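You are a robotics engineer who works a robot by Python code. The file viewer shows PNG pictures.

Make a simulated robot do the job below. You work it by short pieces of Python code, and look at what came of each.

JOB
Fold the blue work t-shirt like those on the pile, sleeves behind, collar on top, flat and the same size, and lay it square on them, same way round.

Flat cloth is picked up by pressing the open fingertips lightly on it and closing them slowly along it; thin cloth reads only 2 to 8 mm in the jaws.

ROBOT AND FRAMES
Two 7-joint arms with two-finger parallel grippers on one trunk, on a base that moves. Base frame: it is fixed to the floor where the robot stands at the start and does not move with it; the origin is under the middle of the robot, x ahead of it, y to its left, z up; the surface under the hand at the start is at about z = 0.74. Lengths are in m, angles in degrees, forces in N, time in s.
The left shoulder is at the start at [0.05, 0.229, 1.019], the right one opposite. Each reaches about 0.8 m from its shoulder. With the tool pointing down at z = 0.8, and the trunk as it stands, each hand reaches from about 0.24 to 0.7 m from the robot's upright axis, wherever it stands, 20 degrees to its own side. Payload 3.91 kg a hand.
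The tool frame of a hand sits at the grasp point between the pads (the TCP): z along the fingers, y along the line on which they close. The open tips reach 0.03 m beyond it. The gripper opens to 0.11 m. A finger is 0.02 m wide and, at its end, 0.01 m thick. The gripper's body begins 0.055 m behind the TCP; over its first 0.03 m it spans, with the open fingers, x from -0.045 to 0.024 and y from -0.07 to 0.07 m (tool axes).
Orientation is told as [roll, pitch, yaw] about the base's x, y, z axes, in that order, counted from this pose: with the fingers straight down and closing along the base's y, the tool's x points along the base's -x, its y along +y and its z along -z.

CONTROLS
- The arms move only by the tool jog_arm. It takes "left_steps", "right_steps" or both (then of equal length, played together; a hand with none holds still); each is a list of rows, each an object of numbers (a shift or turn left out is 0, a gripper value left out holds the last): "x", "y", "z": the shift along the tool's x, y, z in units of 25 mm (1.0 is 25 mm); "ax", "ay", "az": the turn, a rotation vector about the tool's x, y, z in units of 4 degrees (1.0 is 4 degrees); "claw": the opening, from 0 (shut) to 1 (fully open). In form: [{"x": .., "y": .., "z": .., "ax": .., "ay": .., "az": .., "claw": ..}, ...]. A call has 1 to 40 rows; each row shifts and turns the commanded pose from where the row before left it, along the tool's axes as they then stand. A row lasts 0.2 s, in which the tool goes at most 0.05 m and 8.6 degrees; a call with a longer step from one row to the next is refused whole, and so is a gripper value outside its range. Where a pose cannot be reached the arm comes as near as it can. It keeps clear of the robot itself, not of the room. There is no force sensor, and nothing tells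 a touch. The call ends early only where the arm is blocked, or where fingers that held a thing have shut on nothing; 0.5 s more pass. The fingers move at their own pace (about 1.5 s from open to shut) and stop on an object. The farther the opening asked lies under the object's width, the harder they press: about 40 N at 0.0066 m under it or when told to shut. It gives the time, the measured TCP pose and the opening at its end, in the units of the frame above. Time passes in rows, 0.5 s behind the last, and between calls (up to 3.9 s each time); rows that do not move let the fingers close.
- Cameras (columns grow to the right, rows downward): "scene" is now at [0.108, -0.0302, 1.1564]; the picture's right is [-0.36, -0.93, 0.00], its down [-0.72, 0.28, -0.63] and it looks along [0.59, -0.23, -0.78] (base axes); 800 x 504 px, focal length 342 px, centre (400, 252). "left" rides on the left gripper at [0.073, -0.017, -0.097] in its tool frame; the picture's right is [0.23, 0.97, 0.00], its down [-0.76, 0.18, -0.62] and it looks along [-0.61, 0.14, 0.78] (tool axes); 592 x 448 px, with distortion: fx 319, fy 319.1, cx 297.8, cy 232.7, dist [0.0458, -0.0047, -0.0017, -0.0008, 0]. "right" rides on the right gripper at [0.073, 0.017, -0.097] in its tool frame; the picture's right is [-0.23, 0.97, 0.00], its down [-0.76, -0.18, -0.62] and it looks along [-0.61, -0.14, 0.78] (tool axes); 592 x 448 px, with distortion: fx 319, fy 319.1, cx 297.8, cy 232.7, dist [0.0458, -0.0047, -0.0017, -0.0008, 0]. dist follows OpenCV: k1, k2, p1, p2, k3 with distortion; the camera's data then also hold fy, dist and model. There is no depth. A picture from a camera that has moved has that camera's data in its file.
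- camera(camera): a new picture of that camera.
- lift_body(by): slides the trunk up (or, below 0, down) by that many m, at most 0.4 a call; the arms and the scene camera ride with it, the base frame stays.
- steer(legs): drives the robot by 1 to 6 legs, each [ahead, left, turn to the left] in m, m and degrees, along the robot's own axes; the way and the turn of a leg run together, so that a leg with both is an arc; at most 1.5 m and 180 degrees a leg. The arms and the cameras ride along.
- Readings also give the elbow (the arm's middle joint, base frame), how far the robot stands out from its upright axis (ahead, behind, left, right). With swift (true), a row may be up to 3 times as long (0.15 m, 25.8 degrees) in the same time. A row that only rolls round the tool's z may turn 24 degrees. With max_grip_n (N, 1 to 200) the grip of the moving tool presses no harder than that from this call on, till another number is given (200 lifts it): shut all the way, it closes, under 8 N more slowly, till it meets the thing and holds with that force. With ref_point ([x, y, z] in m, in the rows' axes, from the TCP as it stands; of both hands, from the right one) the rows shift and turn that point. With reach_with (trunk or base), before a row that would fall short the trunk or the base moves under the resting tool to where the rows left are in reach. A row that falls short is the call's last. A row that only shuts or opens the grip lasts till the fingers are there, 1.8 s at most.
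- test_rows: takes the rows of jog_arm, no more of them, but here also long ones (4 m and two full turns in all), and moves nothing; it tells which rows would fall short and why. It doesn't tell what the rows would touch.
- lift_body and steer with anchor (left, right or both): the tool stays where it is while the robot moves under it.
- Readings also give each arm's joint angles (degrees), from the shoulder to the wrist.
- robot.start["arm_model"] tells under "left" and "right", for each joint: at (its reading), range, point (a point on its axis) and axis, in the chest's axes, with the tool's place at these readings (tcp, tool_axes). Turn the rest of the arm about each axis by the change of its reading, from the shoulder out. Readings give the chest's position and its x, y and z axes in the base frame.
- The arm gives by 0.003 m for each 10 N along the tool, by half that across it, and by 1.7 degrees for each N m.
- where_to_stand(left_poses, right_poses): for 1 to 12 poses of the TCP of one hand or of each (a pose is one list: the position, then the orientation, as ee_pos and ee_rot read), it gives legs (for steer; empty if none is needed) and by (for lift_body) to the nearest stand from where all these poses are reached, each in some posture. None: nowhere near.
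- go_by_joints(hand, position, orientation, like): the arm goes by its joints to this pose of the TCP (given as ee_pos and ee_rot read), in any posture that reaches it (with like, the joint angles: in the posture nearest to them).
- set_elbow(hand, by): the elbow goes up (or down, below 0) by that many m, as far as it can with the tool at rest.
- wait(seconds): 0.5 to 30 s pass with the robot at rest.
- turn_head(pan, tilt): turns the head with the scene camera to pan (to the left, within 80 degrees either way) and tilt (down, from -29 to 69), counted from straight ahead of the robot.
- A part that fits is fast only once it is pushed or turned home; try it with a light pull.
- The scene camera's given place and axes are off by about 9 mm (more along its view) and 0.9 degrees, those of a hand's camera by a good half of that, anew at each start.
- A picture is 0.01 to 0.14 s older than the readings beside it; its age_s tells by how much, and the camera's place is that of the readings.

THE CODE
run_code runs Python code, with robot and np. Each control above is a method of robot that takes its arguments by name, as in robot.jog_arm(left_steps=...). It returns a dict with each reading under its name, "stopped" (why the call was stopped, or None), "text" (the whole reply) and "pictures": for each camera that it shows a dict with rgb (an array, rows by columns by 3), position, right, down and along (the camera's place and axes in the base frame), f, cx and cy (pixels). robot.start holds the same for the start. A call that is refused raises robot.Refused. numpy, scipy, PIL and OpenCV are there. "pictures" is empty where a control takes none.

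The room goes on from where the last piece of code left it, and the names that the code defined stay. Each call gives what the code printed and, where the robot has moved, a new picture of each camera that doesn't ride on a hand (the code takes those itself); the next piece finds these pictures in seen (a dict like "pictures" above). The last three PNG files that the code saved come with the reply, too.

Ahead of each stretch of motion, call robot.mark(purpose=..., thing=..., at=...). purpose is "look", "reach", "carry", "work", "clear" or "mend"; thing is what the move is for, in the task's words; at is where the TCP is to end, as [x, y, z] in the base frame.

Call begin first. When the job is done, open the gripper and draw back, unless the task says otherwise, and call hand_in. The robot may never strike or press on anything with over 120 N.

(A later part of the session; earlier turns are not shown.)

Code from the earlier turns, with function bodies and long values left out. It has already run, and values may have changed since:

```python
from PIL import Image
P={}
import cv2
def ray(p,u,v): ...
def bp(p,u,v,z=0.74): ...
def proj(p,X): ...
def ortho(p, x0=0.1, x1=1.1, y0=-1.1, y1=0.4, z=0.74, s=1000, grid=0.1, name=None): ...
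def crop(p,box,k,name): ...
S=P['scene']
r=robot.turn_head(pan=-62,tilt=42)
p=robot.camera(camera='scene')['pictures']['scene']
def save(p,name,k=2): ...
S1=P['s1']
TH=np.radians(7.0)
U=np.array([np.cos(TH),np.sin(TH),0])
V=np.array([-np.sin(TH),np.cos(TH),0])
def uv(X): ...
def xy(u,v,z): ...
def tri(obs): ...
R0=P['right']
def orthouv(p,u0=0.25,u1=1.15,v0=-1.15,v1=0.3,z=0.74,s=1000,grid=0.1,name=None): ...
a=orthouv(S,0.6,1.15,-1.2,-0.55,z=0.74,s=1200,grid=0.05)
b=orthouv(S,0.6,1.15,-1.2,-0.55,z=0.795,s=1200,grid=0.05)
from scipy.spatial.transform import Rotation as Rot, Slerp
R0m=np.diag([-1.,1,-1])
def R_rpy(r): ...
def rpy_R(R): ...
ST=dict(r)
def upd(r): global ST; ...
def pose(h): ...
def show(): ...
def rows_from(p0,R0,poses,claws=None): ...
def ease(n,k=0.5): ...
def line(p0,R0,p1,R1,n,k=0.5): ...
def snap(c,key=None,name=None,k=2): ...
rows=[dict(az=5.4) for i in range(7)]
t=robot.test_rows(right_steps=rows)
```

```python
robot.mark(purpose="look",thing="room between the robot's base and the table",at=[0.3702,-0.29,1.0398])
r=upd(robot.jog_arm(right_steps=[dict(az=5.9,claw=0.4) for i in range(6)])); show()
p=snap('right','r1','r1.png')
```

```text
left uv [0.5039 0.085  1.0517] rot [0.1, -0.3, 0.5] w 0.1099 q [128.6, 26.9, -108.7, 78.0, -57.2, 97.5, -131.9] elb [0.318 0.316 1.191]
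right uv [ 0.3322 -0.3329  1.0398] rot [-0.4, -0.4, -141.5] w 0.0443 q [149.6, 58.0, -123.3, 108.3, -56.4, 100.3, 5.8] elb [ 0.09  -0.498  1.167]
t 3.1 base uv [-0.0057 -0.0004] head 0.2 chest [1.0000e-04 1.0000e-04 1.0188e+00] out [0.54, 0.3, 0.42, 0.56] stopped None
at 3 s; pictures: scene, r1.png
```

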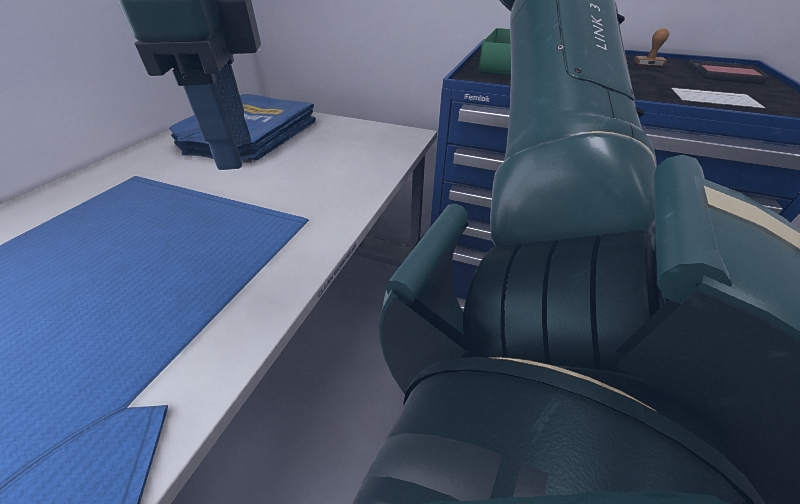

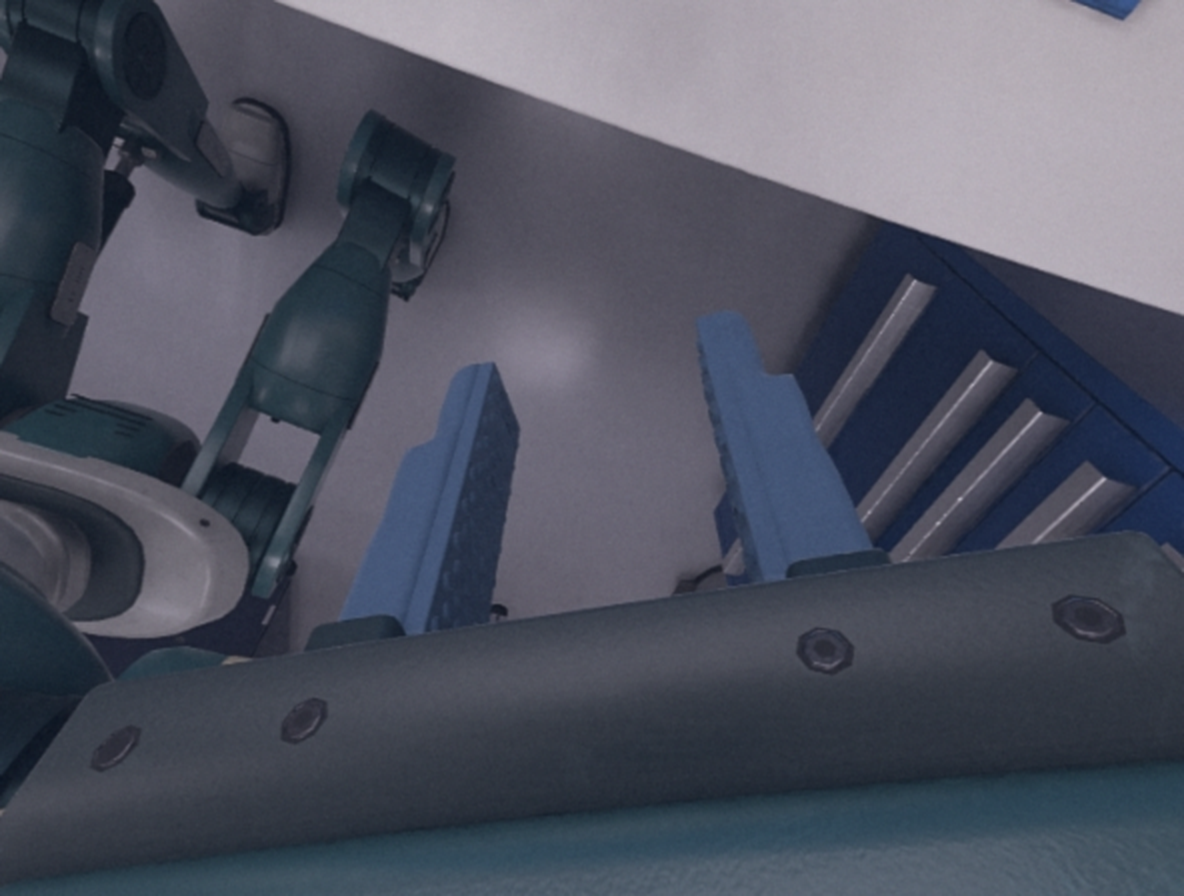

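```python
p=P['r1']; print(p['position'],p['along'])
def bpy(p,u,v,y):
    d=ray(p,u,v); o=np.array(p['position']); return o+d*(y-o[1])/d[1]
print('left toe',bp(p,125,49,0.02),'left heel',bp(p,120,114,0.02),'right heel',bp(p,200,148,0.02))
for y in (-0.1,-0.125,-0.15): print(y,'right knee front',bpy(p,205,66,y),'right thigh',bpy(p,163,165,y),'hip',bpy(p,125,255,y))
for y in (0.1,0.125,0.15): print(y,'left knee',bpy(p,40,0,y),bpy(p,66,28,y))
for (a,b) in [(30,198),(20,205),(5,218),(0,245),(0,282)]: print('mid',(a,b),bpy(p,a,b,0.0))
for z in (0.7,0.75,0.8,0.85): print(z,bp(p,40,199,z),bp(p,5,218,z),bp(p,123,285,z),bp(p,150,290,z))
print('table edge',uv(bp(p,140,0.5)),uv(bp(p,435,107)),uv(bp(p,590,157)),'hem',uv(bp(p,562,9.5)))
im=np.clip(p['rgb'].astype(float)/255,0,1)**0.55*255
Image.fromarray(im.astype(np.uint8)).crop((0,0,280,350)).resize((1120,1400),Image.LANCZOS).save('c.png')
```

```text
[ 0.4379 -0.258   1.1356] [-0.5707 -0.2648 -0.7773]
left toe [0.03707158 0.13750218 0.02      ] left heel [-0.17354649  0.13217572  0.02      ] right heel [-0.17470203 -0.14150939  0.02      ]
-0.1 right knee front [ 0.12023462 -0.1         0.08999155] right thigh [-0.08199253 -0.1         0.35386772] hip [-0.25056783 -0.1         0.54286146]
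-0.125 right knee front [ 0.17049813 -0.125       0.25543593] right thigh [ 2.68942618e-04 -1.25000000e-01  4.77559540e-01] hip [-0.14163305 -0.125       0.63664921]
-0.15 right knee front [ 0.22076164 -0.15        0.4208803 ] right thigh [ 0.08253042 -0.15        0.60125136] hip [-0.03269826 -0.15        0.73043695]
0.1 left knee [0.21513452 0.1        0.48502545] [0.16437815 0.1        0.41150976]
0.125 left knee [0.19957827 0.125      0.43959427] [0.14527746 0.125      0.3609448 ]
0.15 left knee [0.18402202 0.15       0.39416308] [0.12617678 0.15       0.31037984]
mid (30, 198) [0.00661728 0.         0.70859664]
mid (20, 205) [0.00869669 0.         0.73075975]
mid (5, 218) [0.00703717 0.         0.76149092]
mid (0, 245) [-0.03509377  0.          0.77622751]
mid (0, 282) [-0.11168503  0.          0.78528434]
0.7 [ 0.00255332 -0.00842104  0.7       ] [-0.06378215  0.0424065   0.7       ] [-0.15566538 -0.14868527  0.7       ] [-0.14847661 -0.19926745  0.7       ]
0.75 [ 0.05252425 -0.03706877  0.75      ] [-0.00619696  0.00792458  0.75      ] [-0.08753345 -0.16123288  0.75      ] [-0.08116984 -0.20600902  0.75      ]
0.8 [ 0.10249517 -0.06571649  0.8       ] [ 0.05138823 -0.02655734  0.8       ] [-0.01940152 -0.17378048  0.8       ] [-0.01386307 -0.21275059  0.8       ]
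0.85 [ 0.15246609 -0.09436421  0.85      ] [ 0.10897341 -0.06103927  0.85      ] [ 0.04873041 -0.18632809  0.85      ] [ 0.05344371 -0.21949216  0.85      ]
table edge [ 0.32785413 -0.16793895  0.74      ] [ 0.33366974 -0.50237141  0.74      ] [ 0.33834032 -0.72691628  0.74      ] hem [ 0.45017802 -0.56618728  0.74      ]
at 3 s; pictures: c.png
```

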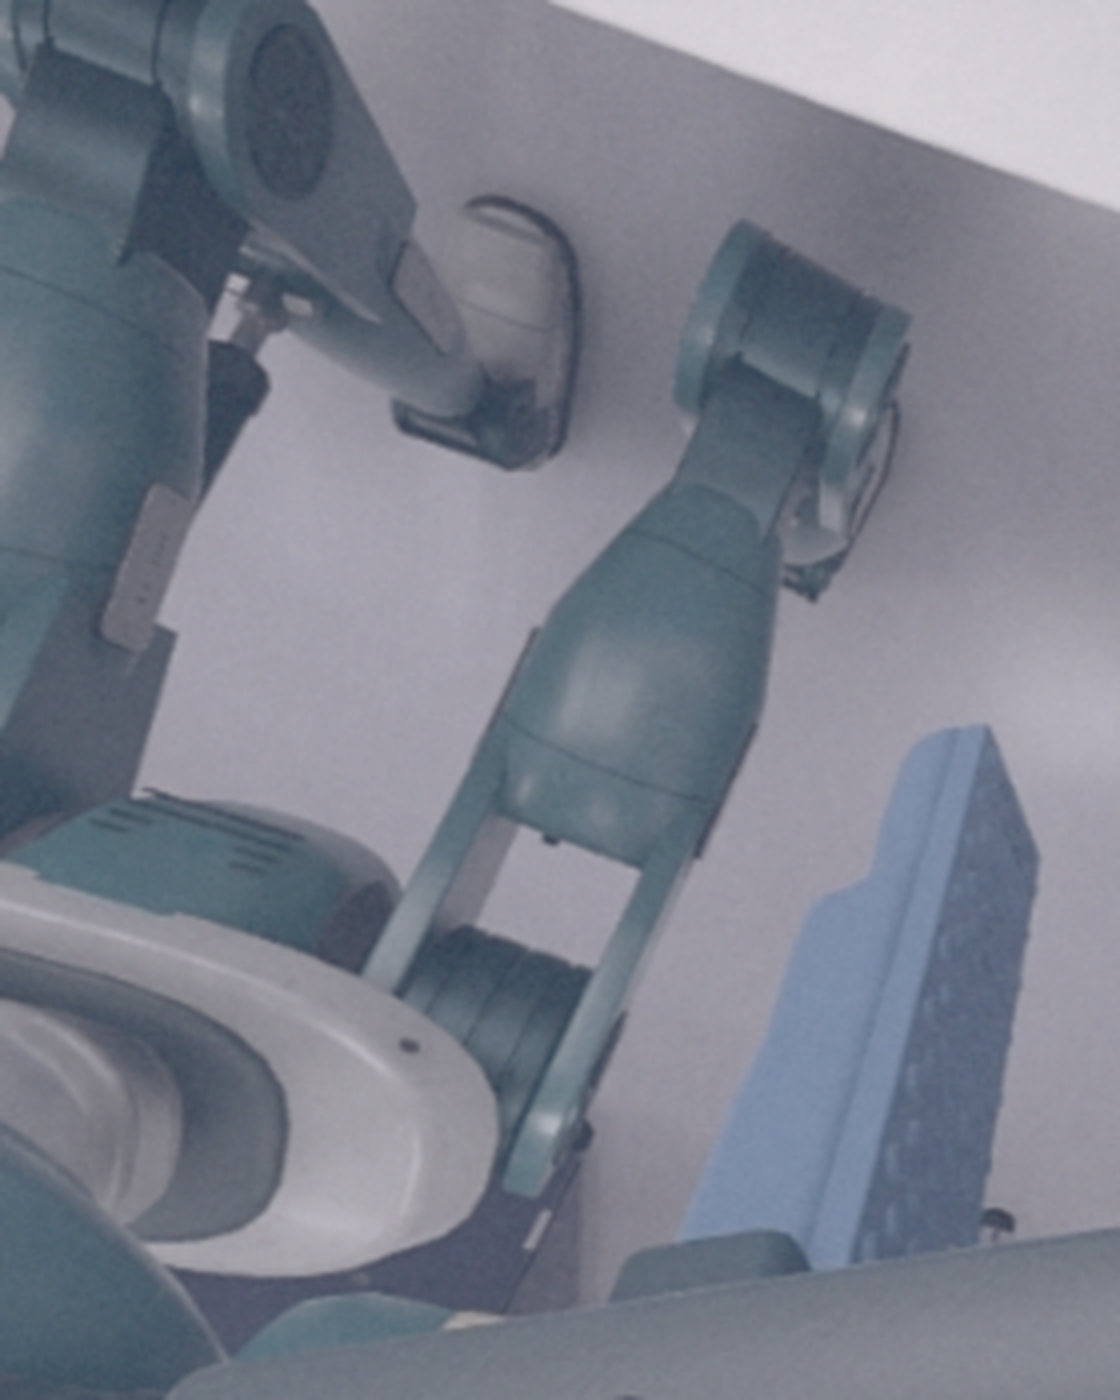

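```python
from scipy.optimize import least_squares
AM=robot.start['arm_model']
def fk(h,q):
    m=AM[h]; R=np.eye(3); t=np.zeros(3); pts=[]
    for i in range(7):
        a=np.array(m['axis'][i]);a=a/np.linalg.norm(a);p=np.array(m['point'][i])
        pts.append(R@p+t)
        Ri=Rot.from_rotvec(a*np.radians(q[i]-m['at'][i])).as_matrix()
        t=t+R@(p-Ri@p); R=R@Ri
    return R@np.array(m['tcp'])+t, R@np.array(m['tool_axes']).T, pts
def Rz(d): return Rot.from_euler('z',d,degrees=True).as_matrix()
RT=Rz(7.0)
def Ruv(yaw=0,tu=0,tv=0):
    # tool orientation in the table frame: yaw about z, then the fingers lean tu toward +u and tv toward +v
    return RT@Rot.from_rotvec(np.radians([tv,-tu,0])).as_matrix()@Rz(yaw)@R0m
def ik(h,p,R,stand,q0=None,elbz=None,we=0.3):
    bu,bv,hd,cz=stand; C=xy(bu,bv,cz); Rc=Rz(hd+7.0)
    pl=Rc.T@(p-C); Rl=Rc.T@R
    rg=np.array(AM[h]['range']); lo=rg[:,0]+1;hi=rg[:,1]-1
    if q0 is None: q0=[80,30,-60,70,-30,70,-40]
    q0=np.clip(q0,lo+0.1,hi-0.1)
    def f(q):
        a,A,pts=fk(h,q)
        e=[(a-pl)*100,Rot.from_matrix(A@Rl.T).as_rotvec()*20,(q-q0)*2e-4]
        if elbz is not None: e.append([we*(pts[3][2]+cz-elbz)])
        return np.concatenate(e)
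    s=least_squares(f,q0,bounds=(lo,hi),x_scale=30,max_nfev=100)
    a,A,pts=fk(h,s.x)
    return s.x,np.linalg.norm(a-pl),np.degrees(np.linalg.norm(Rot.from_matrix(A@Rl.T).as_rotvec())),uv(Rc@pts[3]+C)
print(fk('right',ST['right_joint angles'])[0],rpy_R(fk('right',ST['right_joint angles'])[1]))
print('green',uv(bp(S1,480,72,0.95)),uv(bp(S1,511,74,0.95)),[uv(bp(S1,481,42,z)).round(3) for z in (1.0,1.02,1.04)])
stand=(-0.07,-0.25,-8,1.05)
for h,yaw,pts in (('left',90,[(0.37,-0.1,0.77),(0.21,-0.1,0.79),(0.39,-0.1,0.94),(0.57,-0.1,0.79)]),('right',-90,[(0.465,-0.545,0.77),(0.305,-0.545,0.79),(0.39,-0.545,0.86),(0.47,-0.545,0.79)])):
    for ez in (0.92,1.05):
        for a in pts:
            q,e,ea,el=ik(h,xy(*a),Ruv(yaw),stand,elbz=ez); print(h,a,q.round(0),round(e,4),round(ea,1),el.round(3))
```

```text
[ 0.37010613 -0.28997509  0.02116112] [  -0.39240575   -0.3686441  -141.50898299]
green [ 0.20065682 -0.9651439   0.95      ] [ 0.13159939 -0.97418039  0.95      ] [array([ 0.217, -1.018,  1.   ]), array([ 0.198, -0.909,  1.02 ]), array([ 0.18, -0.8 ,  1.04])]
left (0.37, -0.1, 0.77) [  54.   48.  -63.  112. -112.   97.  -26.] 0.0 0.0 [0.224 0.161 0.929]
left (0.21, -0.1, 0.79) [ 105.   52. -125.  143. -102.   69.    8.] 0.0054 1.4 [0.242 0.174 1.092]
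left (0.39, -0.1, 0.94) [ 77.  45. -58. 107. -92. 114. -23.] 0.0 0.0 [0.265 0.145 1.009]
left (0.57, -0.1, 0.79) [  74.   25.  -70.   51. -110.   91.  -58.] 0.0 0.0 [0.305 0.042 0.979]
left (0.37, -0.1, 0.77) [  90.   50. -107.  112.  -96.   74.  -20.] 0.0 0.0 [0.254 0.164 1.045]
left (0.21, -0.1, 0.79) [ 121.   42. -142.  143.  -99.   54.   11.] 0.0053 1.4 [0.251 0.136 1.158]
left (0.39, -0.1, 0.94) [ 89.  49. -74. 107. -86. 105. -23.] 0.0 0.0 [0.258 0.159 1.053]
left (0.57, -0.1, 0.79) [  91.   25. -108.   51.  -78.   76.  -57.] 0.0 0.0 [0.314 0.042 1.047]
right (0.465, -0.545, 0.77) [  71.   31.  -74.   68. -107.   90.  -63.] 0.0 0.0 [ 0.188 -0.662  0.967]
right (0.305, -0.545, 0.79) [  56.   54.  -61.  113. -108.   98.  -45.] 0.0 0.0 [ 0.082 -0.744  0.946]
right (0.39, -0.545, 0.86) [  64.   39.  -53.   94. -110.  110.  -54.] 0.0 0.0 [ 0.15  -0.698  0.952]
right (0.47, -0.545, 0.79) [  71.   30.  -68.   67. -110.   94.  -65.] 0.0 0.0 [ 0.191 -0.657  0.965]
right (0.465, -0.545, 0.77) [  91.   31. -109.   68.  -82.   73.  -62.] 0.0 0.0 [ 0.202 -0.662  1.047]
right (0.305, -0.545, 0.79) [  90.   56. -103.  113.  -95.   78.  -41.] 0.0 0.0 [ 0.1   -0.755  1.045]
right (0.39, -0.545, 0.86) [ 90.  46. -90.  94. -90.  90. -50.] 0.0 0.0 [ 0.147 -0.722  1.05 ]
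right (0.47, -0.545, 0.79) [  91.   31. -105.   67.  -83.   76.  -62.] 0.0 0.0 [ 0.202 -0.662  1.048]
at 3 s; pictures: none, as the robot has not moved
```

```python
p=P['r1']
for z in (0,0.05,0.3): print(z,uv(bp(p,250,306,z)).round(3),uv(bp(p,345,290,z)).round(3),uv(bp(p,358,255,z)).round(3), uv(bp(p,170,290,z)).round(3))
im=np.clip(p['rgb'].astype(float)/255,0,1)**0.55*255
Image.fromarray(im.astype(np.uint8)).crop((100,230,420,340)).resize((1600,550),Image.LANCZOS).save('c.png')
orthouv(p,-1.2,0.5,-1.2,0.6,z=0.0,s=500,name='o.png')
```

```text
0 [-1.06  -0.504  0.   ] [-0.765 -0.955  0.   ] [-0.51  -0.912  0.   ] [-1.062 -0.071  0.   ]
0.05 [-0.996 -0.496  0.05 ] [-0.713 -0.926  0.05 ] [-0.47  -0.885  0.05 ] [-0.998 -0.081  0.05 ]
0.3 [-0.673 -0.453  0.3  ] [-0.456 -0.784  0.3  ] [-0.269 -0.753  0.3  ] [-0.675 -0.134  0.3  ]
at 3 s; pictures: c.png, o.png
```

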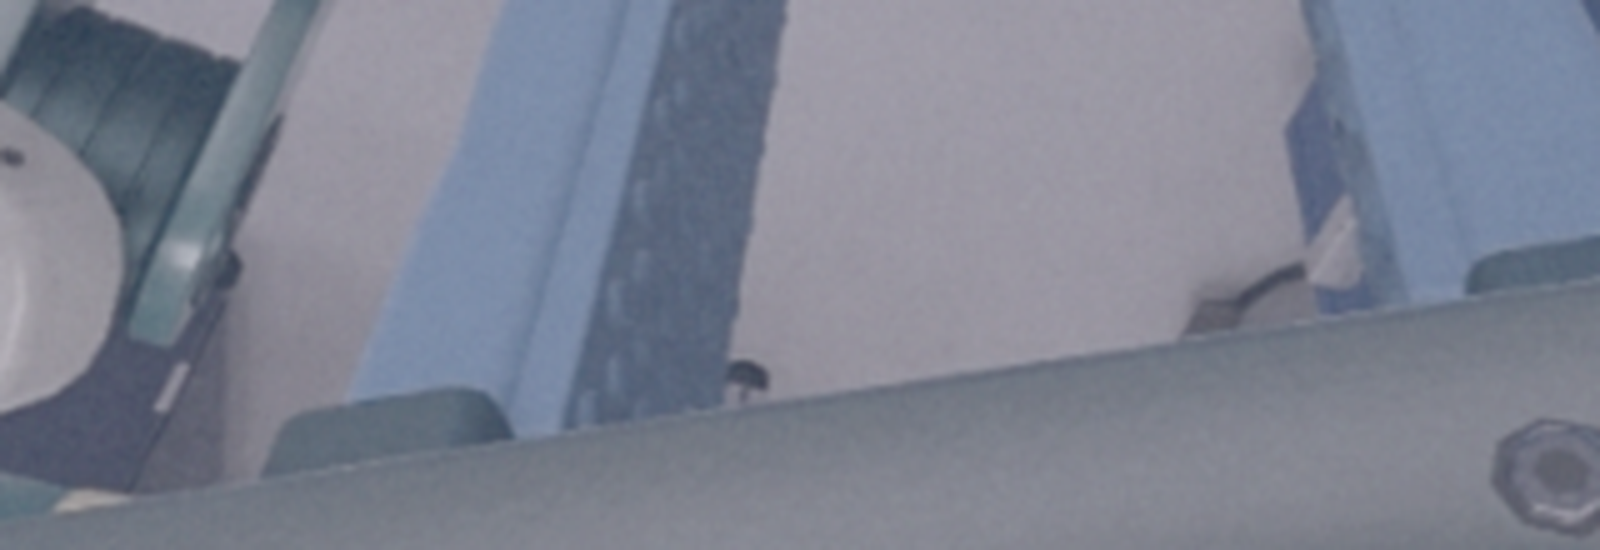

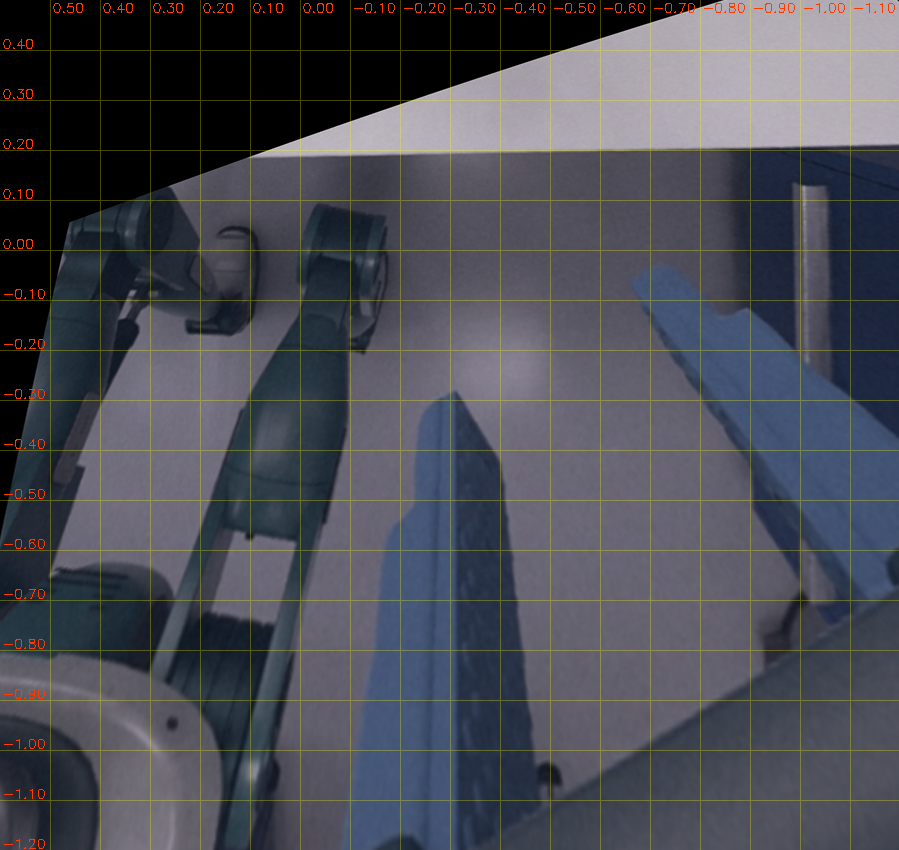

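```python
def base():
    b=ST['robot x, y, heading']; w=uv([b[0],b[1],0]); return w[0],w[1],b[2]-7.0
def leg_to(u,v,hd):
    b=ST['robot x, y, heading']; d=xy(u,v,0)-np.array([b[0],b[1],0]); dth=hd+7.0-b[2]
    a=np.radians(dth)
    dl=Rz(-b[2])@d
    if abs(a)>1e-6:
        M=np.array([[np.sin(a),-(1-np.cos(a))],[1-np.cos(a),np.sin(a)]])/a
        e=np.linalg.solve(M,dl[:2])
    else: e=dl[:2]
    return [float(e[0]),float(e[1]),float(dth)]
lg=leg_to(-0.08,-0.26,-6.8); lg[2]=0.0; print(lg)
robot.mark(purpose="reach",thing="near sleeve and hem of the blue t-shirt",at=[float(x) for x in xy(0.465,-0.545,0.77)])
r=upd(robot.steer(legs=[lg])); show()
r=upd(robot.turn_head(pan=0,tilt=42)); show()
S2=snap('scene','s2','s2.png'); L2=snap('left','l2','l2.png'); R2=snap('right','r2')
orthouv(S2,name='o.png')
```

```text
[-0.04304840328939233, -0.2665629039217214, 0.0]
left uv [ 0.4289 -0.176   1.052 ] rot [0.1, -0.3, 0.6] w 0.1099 q [128.6, 26.9, -108.7, 78.0, -57.3, 97.5, -131.9] elb [0.243 0.056 1.191]
right uv [ 0.2576 -0.594   1.0393] rot [-0.5, -0.3, -141.2] w 0.0443 q [149.5, 58.1, -123.3, 108.3, -56.4, 100.3, 5.5] elb [ 0.016 -0.759  1.167]
t 5.9 base uv [-0.0729 -0.2605] head 0.0 chest [-0.0747 -0.2614  1.0188] out [0.54, 0.3, 0.42, 0.56] stopped None
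left uv [ 0.4287 -0.1753  1.052 ] rot [0.1, -0.3, 0.6] w 0.1099 q [128.6, 26.9, -108.7, 78.0, -57.2, 97.5, -131.9] elb [0.243 0.056 1.191]
right uv [ 0.2577 -0.5935  1.0395] rot [-0.4, -0.4, -141.2] w 0.0443 q [149.5, 58.1, -123.3, 108.3, -56.4, 100.3, 5.5] elb [ 0.016 -0.759  1.167]
t 7.6 base uv [-0.0727 -0.2601] head 0.0 chest [-0.0747 -0.2607  1.0187] out [0.54, 0.3, 0.42, 0.56] stopped None
at 8 s; pictures: scene, s2.png, l2.png, o.png
```

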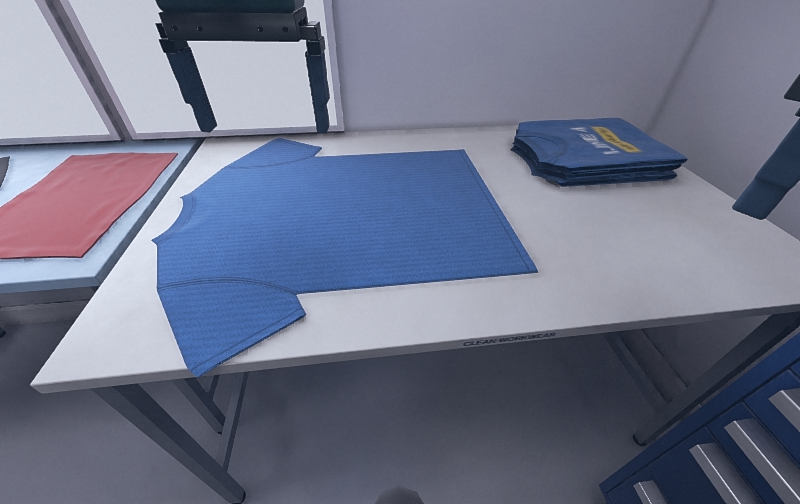

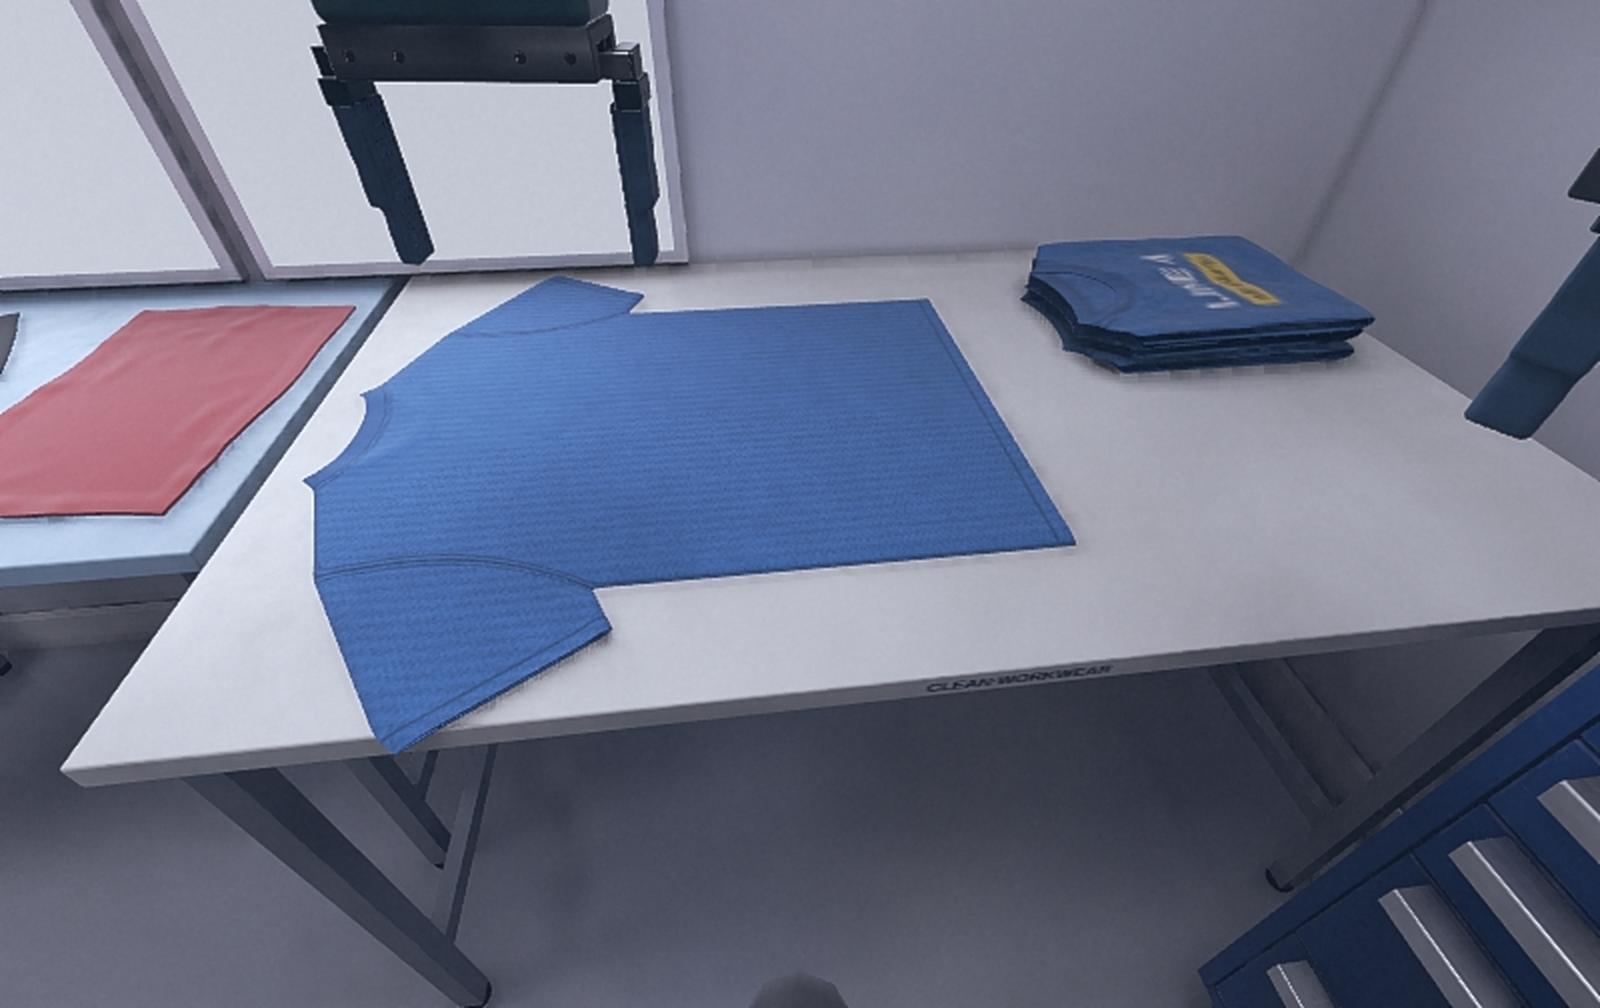

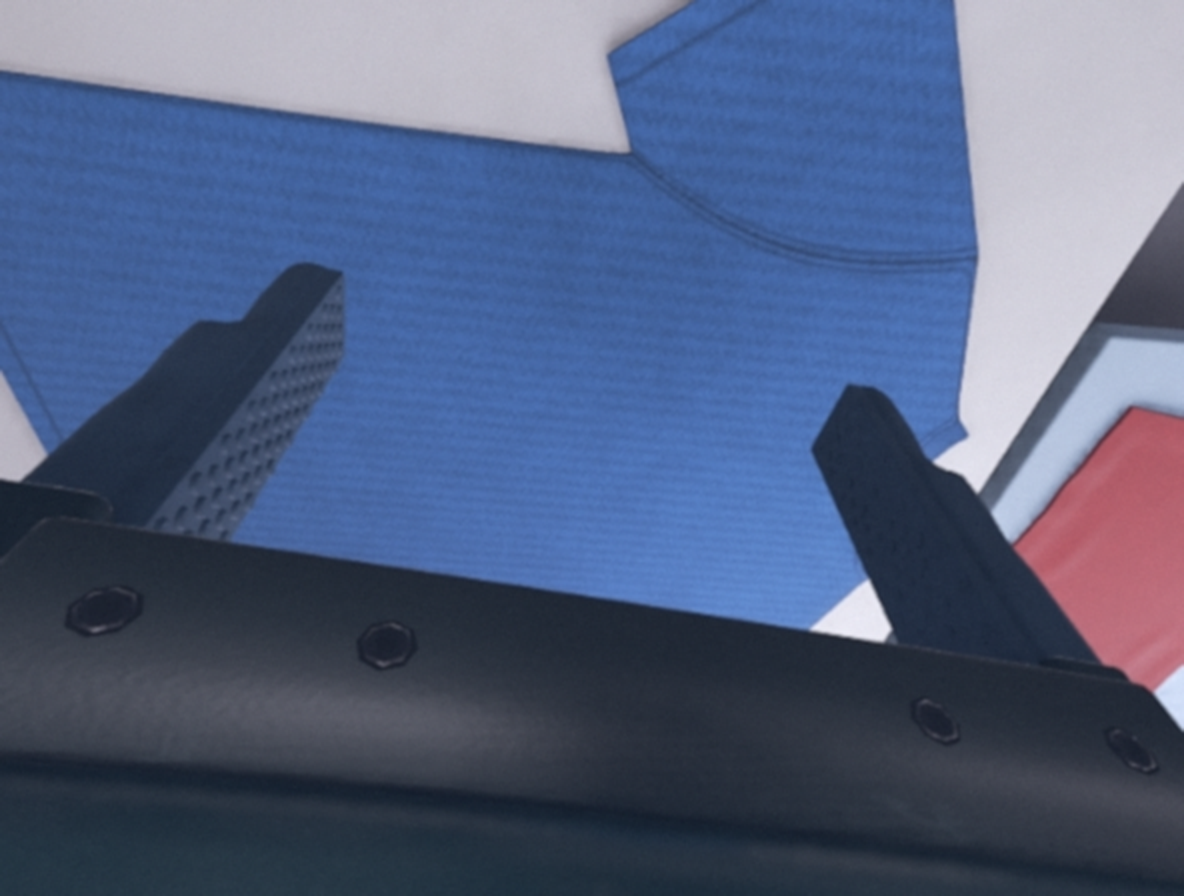

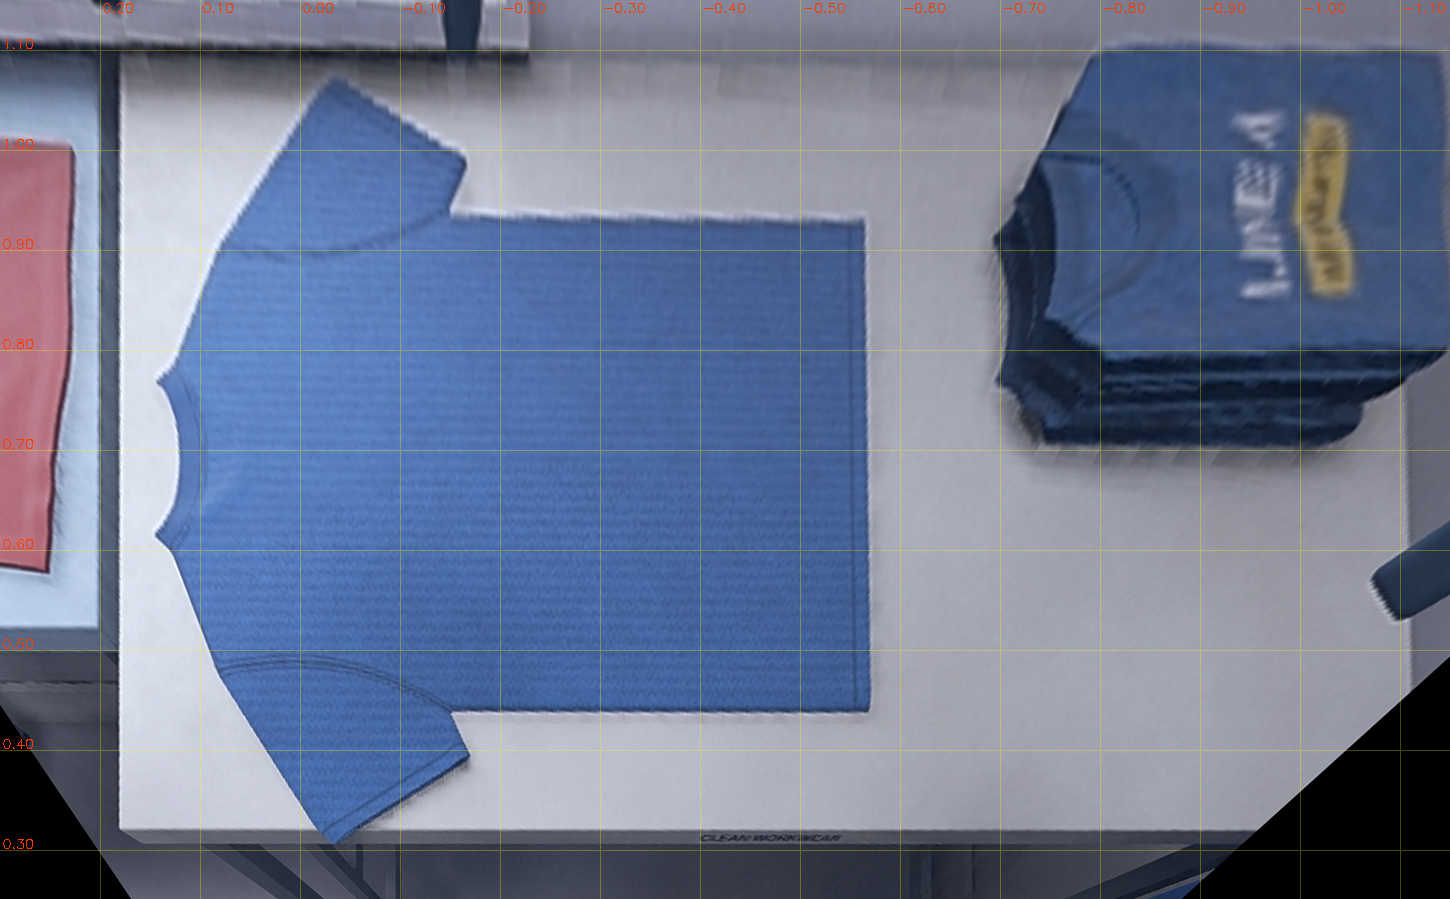

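```python
def go(L=None,Rr=None,cl=None,cr=None,test=False,**kw):
    a={}
    n=max(len(L) if L else 0,len(Rr) if Rr else 0)
    for h,ps,c in(('left',L,cl),('right',Rr,cr)):
        if ps:
            ps=list(ps)+[ps[-1]]*(n-len(ps))
            if c is not None and np.isscalar(c): c=[c]*n
            if c is not None: c=list(c)+[None]*(n-len(c))
            a[h+'_steps']=rows_from(*pose(h),ps,c)
    if test:
        t=robot.test_rows(**a); print(t['text']); return t
    r=upd(robot.jog_arm(**a,**kw)); show(); return r
# left: closes across the cuff (cuff's inward normal is 32.5 deg left of +u)
yawL=90+32.5; yawR=-90
nL=np.array([np.cos(np.radians(32.5)),np.sin(np.radians(32.5))])
gL=np.array([0.349,-0.095])+nL*0.024; gR=np.array([0.444+0.024,-0.535])
L=line(*pose('left'),xy(*gL,0.83),Ruv(yawL),18,0.15); Rr=line(*pose('right'),xy(*gR,0.83),Ruv(yawR),18,0.5)
go(L,Rr,0.33,0.33,test=True)
```

```text
every row is in reach
at 8 s; pictures: scene
```

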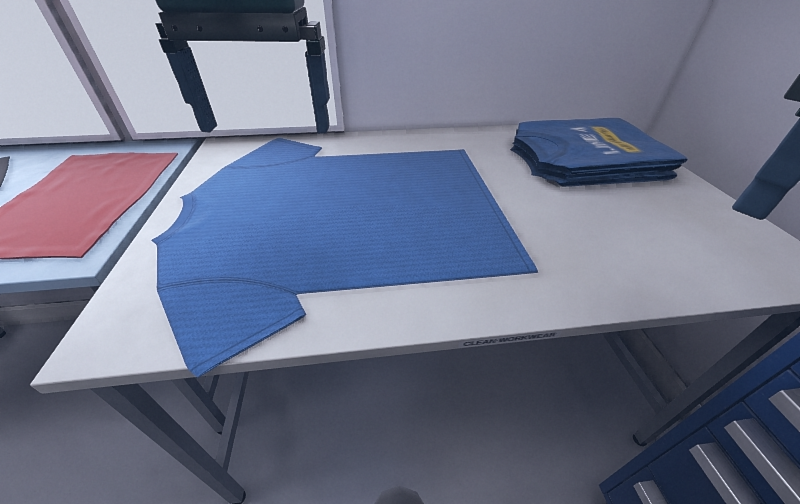

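```python
robot.mark(purpose="reach",thing="near sleeve and hem of the blue t-shirt",at=[float(x) for x in xy(*gL,0.77)])
go(L,Rr,0.33,0.33)
S3=snap('scene','s3','s3.png'); L3=snap('left','l3','l3.png'); R3=snap('right','r3','r3.png')
```

```text
left uv [ 0.3692 -0.082   0.8301] rot [-0.2, 0.0, 129.7] w 0.0362 q [118.5, 50.1, -125.1, 113.3, -78.0, 72.0, 5.4] elb [0.22  0.164 1.109]
right uv [ 0.4676 -0.534   0.8305] rot [0.2, 0.0, -82.9] w 0.0362 q [106.3, 28.4, -119.2, 70.5, -68.9, 75.5, -61.3] elb [ 0.201 -0.658  1.088]
t 11.8 base uv [-0.0727 -0.2601] head 0.0 chest [-0.0748 -0.2608  1.0183] out [0.63, 0.3, 0.53, 0.44] stopped None
at 12 s; pictures: scene, s3.png, l3.png, r3.png
```

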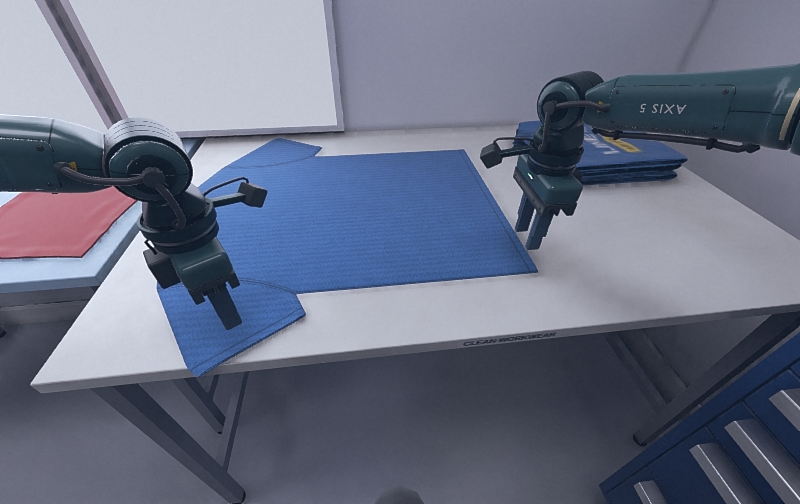

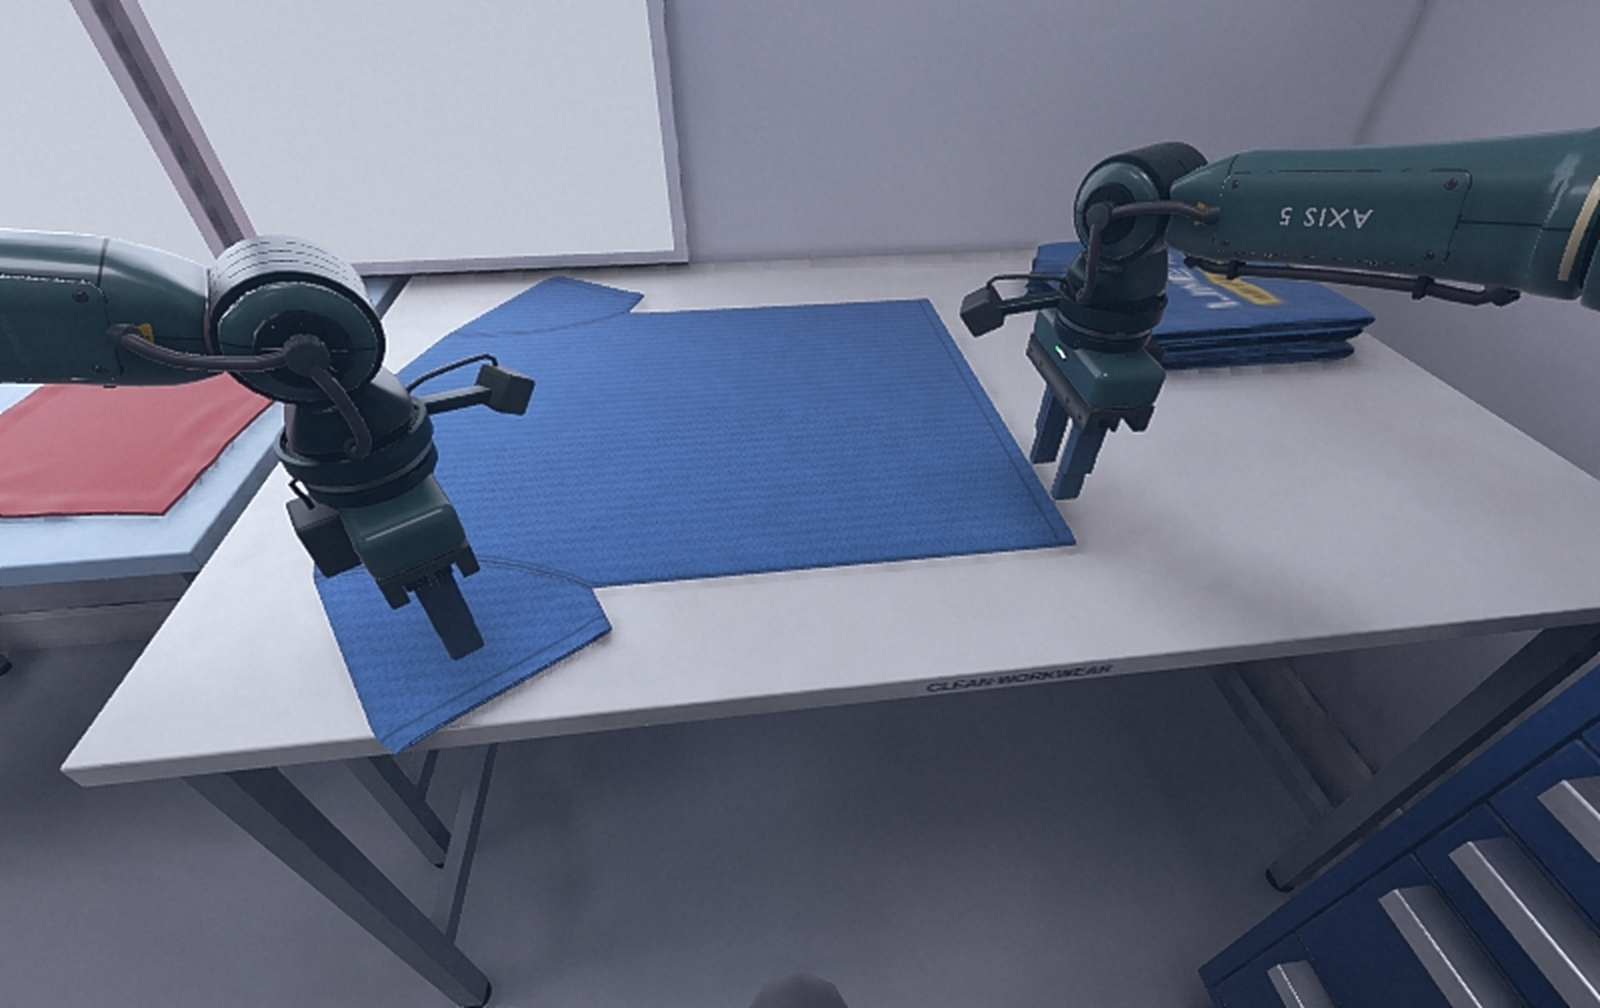

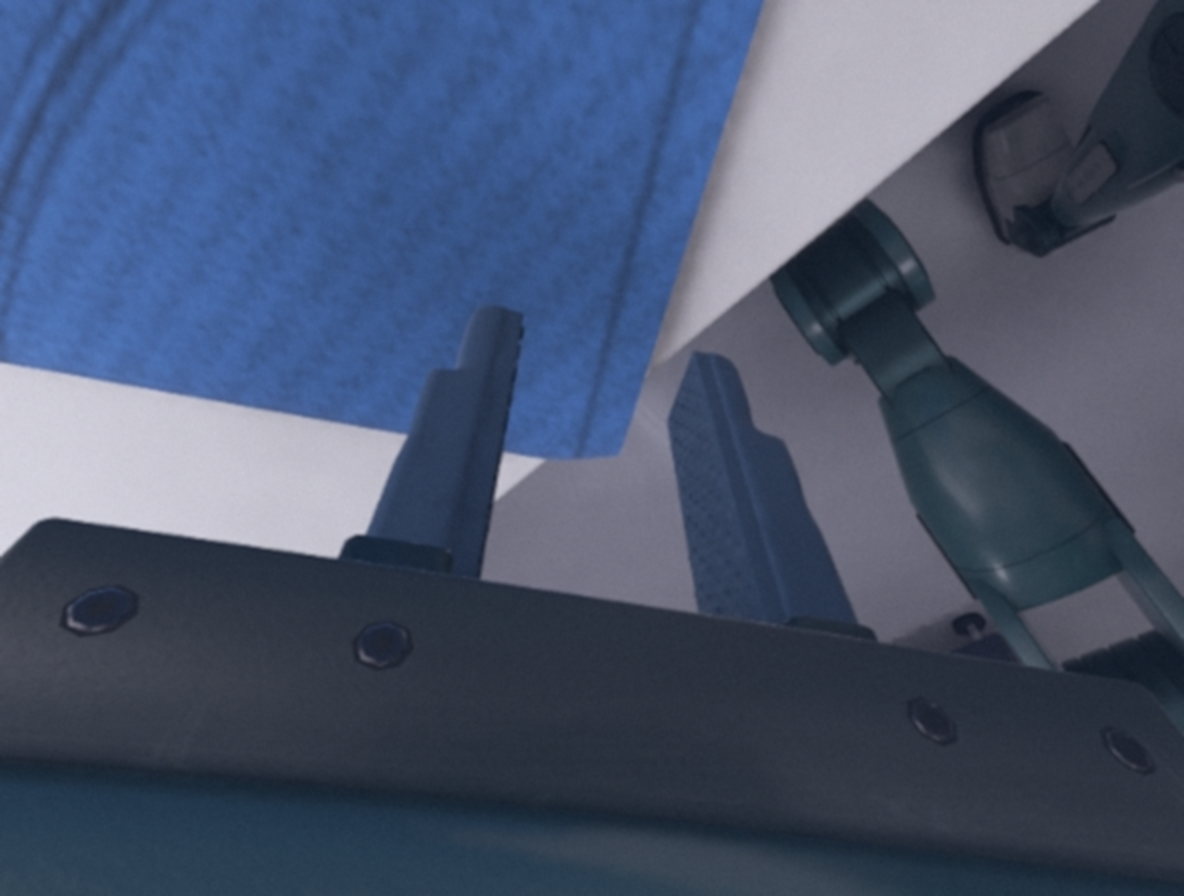

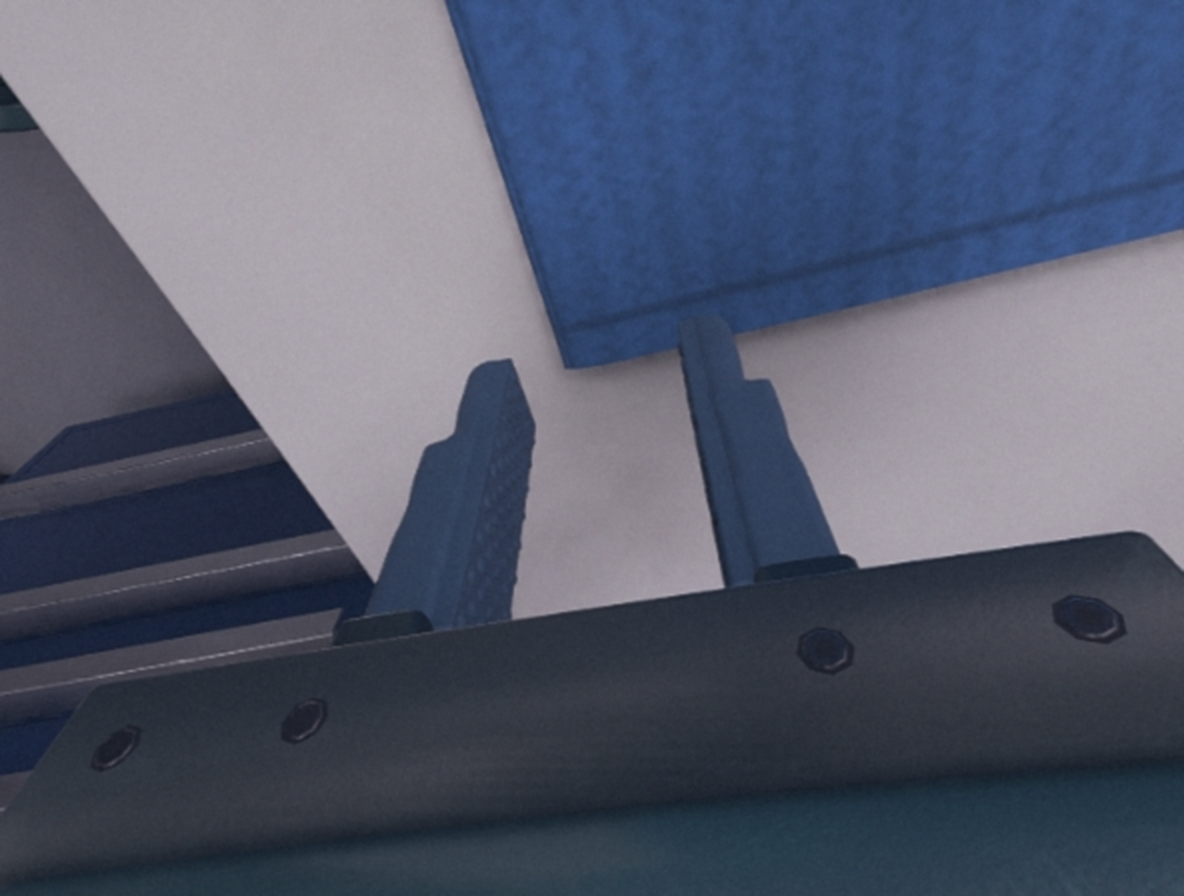

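```python
for k,c in (('scene','scene'),('s1','scene'),('left','left'),('right','right')): P[k]=dict(P[k]); P[k]['cam']=c
OBS={
'scene':dict(hem_far=(852,145),hem_near=(1113,342),pit_near=(723,496),slv_near_lo=(770,526),slv_near_hi=(639,704),sh_near=(408,577),neck_near=(298,478),neck_far=(289,368),slv_far_hi=(427,186),slv_far_lo=(555,191),pit_far=(550,213),t_nl=(258,854),t_nr=(1552,259)),
's1':dict(hem_near=(617,439),hem_far=(270,352),pit_near=(256,815),slv_near_lo=(335,812),t_nr=(874,261)),
's2':dict(hem_far=(928,299),hem_near=(1076,544),pit_near=(594,588),slv_near_lo=(612,629),slv_near_hi=(396,754),sh_near=(315,580),neck_near=(303,481),neck_far=(360,394),slv_far_hi=(555,276),slv_far_lo=(645,294),pit_far=(631,314),t_nl=(60,769)),
'left':dict(neck_near=(654,312),neck_far=(623,483),sh_near=(585,66)),
'l2':dict(slv_near_lo=(608,55),pit_near=(632,153),sh_near=(977,253),neck_near=(968,435)),
'l3':dict(slv_near_hi=(619,455)),
'right':dict(slv_near_lo=(917,136),pit_near=(954,200),hem_near=(374,407)),
'r1':dict(hem_near=(1124,19)),
'r3':dict(hem_near=(565,369))}
EDGE={'scene':[(440,775),(900,556),(1300,375)],'s1':[(318,1005),(600,630)],'s2':[(250,757),(800,697),(1590,609)],'right':[(2,366),(840,2)],'r1':[(280,1),(870,214),(1180,314)],'l3':[(1098,2),(780,268),(500,497)],'r3':[(2,78),(230,388),(372,581)]}
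TIP={'left':[((0.01,-0.055),(344,272)),((-0.01,-0.055),(345,350)),((0.01,0.055),(848,385)),((-0.01,0.055),(812,447))],
'l3':[((0.01,-0.0181),(523,313)),((0.01,0.0181),(697,351)),((-0.01,0.0181),(667,416))],
'right':[((0.01,-0.055),(361,391)),((-0.01,-0.055),(396,458)),((0.01,0.055),(856,285)),((-0.01,0.055),(854,358))],
'r3':[((0.01,-0.0181),(511,359)),((-0.01,-0.0181),(536,426)),((0.01,0.0181),(679,321))]}
P['left']['st']=P['right']['st']=robot.start
def corr(p,c,off=np.zeros(3)):
    A=np.array([p['right'],p['down'],p['along']]).T
    A2=A@Rot.from_rotvec(c[:3]).as_matrix()
    q=dict(p); q['right'],q['down'],q['along']=A2.T; q['position']=np.array(p['position'])+A@c[3:6]+off
    return q
names=sorted({n for o in OBS.values() for n in o}); keys=list(OBS)
def unpack(x):
    cal={c:x[6*i:6*i+6] for i,c in enumerate(('scene','left','right'))}
    zc,zt,eu,es,tz=x[18:23]; pts=x[23:23+2*len(names)].reshape(-1,2); offs=x[23+2*len(names):].reshape(-1,3)
    return cal,zc,zt,eu,es,tz,pts,offs
def res(x):
    cal,zc,zt,eu,es,tz,pts,offs=unpack(x); e=[]
    for j,k in enumerate(keys):
        p=P[k]; q=corr(p,cal[p['cam']],offs[j])
        for n,o in OBS[k].items():
            i=names.index(n); z=zt if n.startswith('t_') else zc
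            if n=='slv_near_hi': z-=0.003
            e+=list((proj(q,xy(*pts[i],z))-np.array(o)/2)/(1.5 if n in('sh_near','slv_near_hi') else 0.7))
        for o in EDGE.get(k,[]):
            w=uv(bp(q,o[0]/2,o[1]/2,zt)); e.append((w[0]-eu-es*w[1])/0.003)
        for t,o in TIP.get(k,[]):
            h=p['cam']; X=np.array(p['st'][h+'_ee_pos'])+R_rpy(p['st'][h+'_ee_rot'])@np.array([t[0],t[1],tz])
            e+=list((proj(corr(p,cal[h]),X)-np.array(o)/2)/1.5)
        e+=list(offs[j]/(0.001 if p['cam']=='scene' else 0.002))
    for c,s in(('scene',1),('left',0.55),('right',0.55)):
        e+=list(cal[c][:3]/np.radians(0.6*s))+list(cal[c][3:]/(0.005*s))
    e.append((zc-zt-0.004)/0.002); e.append((tz-0.03)/0.001)
    return np.array(e)
x0=np.r_[np.zeros(18),0.744,0.74,0.322,0,0.03,np.concatenate([next(uv(bp(P[k],OBS[k][n][0]/2,OBS[k][n][1]/2))[:2] for k in keys if n in OBS[k]) for n in names]),np.zeros(3*len(keys))]
s=least_squares(res,x0,x_scale=0.01); CAL,zc,zt,eu,es,tz,pts,offs=unpack(s.x)
cov=np.linalg.inv(s.jac.T@s.jac)
print('rms',np.sqrt(np.mean(s.fun**2)),'zc',zc,'zt',zt,'+-',np.sqrt(cov[18,18]),'edge',eu,es,'tz',tz)
for c in CAL: print(c,np.degrees(CAL[c][:3]).round(2),CAL[c][3:].round(4))
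PT=dict(zip(names,pts))
for n in names: print(n,PT[n].round(4))
for k,o in zip(keys,offs): print(k,uv(o).round(4))
def C(p): return corr(p,CAL[p['cam']])
```

```text
rms 0.8247237400138893 zc 0.7380409605071129 zt 0.7336677447907599 +- 0.002248283131685226 edge 0.3270857487282951 -0.009054623997518996 tz 0.029387134839678968
scene [ 0.44  0.15 -0.39] [-0.0043  0.0018  0.014 ]
left [ 0.39  0.   -0.1 ] [-0.0015  0.002   0.0038]
right [-0.06 -0.68  0.22] [ 0.0003  0.0005 -0.0002]
hem_far [ 0.9392 -0.5617]
hem_near [ 0.4484 -0.5632]
neck_far [0.7677 0.1381]
neck_near [0.6142 0.1377]
pit_far [ 0.9391 -0.1489]
pit_near [ 0.4439 -0.1528]
sh_near [0.4789 0.0752]
slv_far_hi [ 1.0748 -0.0303]
slv_far_lo [ 0.9927 -0.1672]
slv_near_hi [ 0.3127 -0.0378]
slv_near_lo [ 0.3998 -0.1718]
t_nl [0.3289 0.1742]
t_nr [ 0.3383 -1.1192]
scene [-0.0001 -0.0001  0.0004]
s1 [-0.0002 -0.0002 -0.0008]
s2 [ 0.0004  0.0006 -0.    ]
left [-0.0023  0.0002 -0.0004]
l2 [-0.0012  0.0007 -0.0008]
l3 [ 0.0006 -0.0013 -0.0011]
right [-0.0009 -0.0028  0.0052]
r1 [ 0.0022  0.0013 -0.0005]
r3 [ 0.001   0.0009 -0.0005]
at 12 s; pictures: none, as the robot has not moved
```

```python
ims=[orthouv(C(P[k]),0.65,1.08,-1.12,-0.62,z=0.782,s=1500,grid=0.05) for k in('s2','s1')]
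ims2=[orthouv(C(P[k]),0.65,1.08,-1.12,-0.62,z=0.737,s=1500,grid=0.05) for k in('s2','s1')]
Image.fromarray(np.vstack([np.hstack(ims),np.hstack(ims2)])).save('o.png')
a=orthouv(C(L3),0.28,0.48,-0.2,0.02,z=0.739,s=3500,grid=0.02); b=orthouv(C(R3),0.38,0.58,-0.64,-0.42,z=0.739,s=3500,grid=0.02)
Image.fromarray(np.hstack([a,b])).save('o2.png')
crop(S2,(495,105,705,200),7,'c.png')
```

```text
at 12 s; pictures: o.png, o2.png, c.png
```

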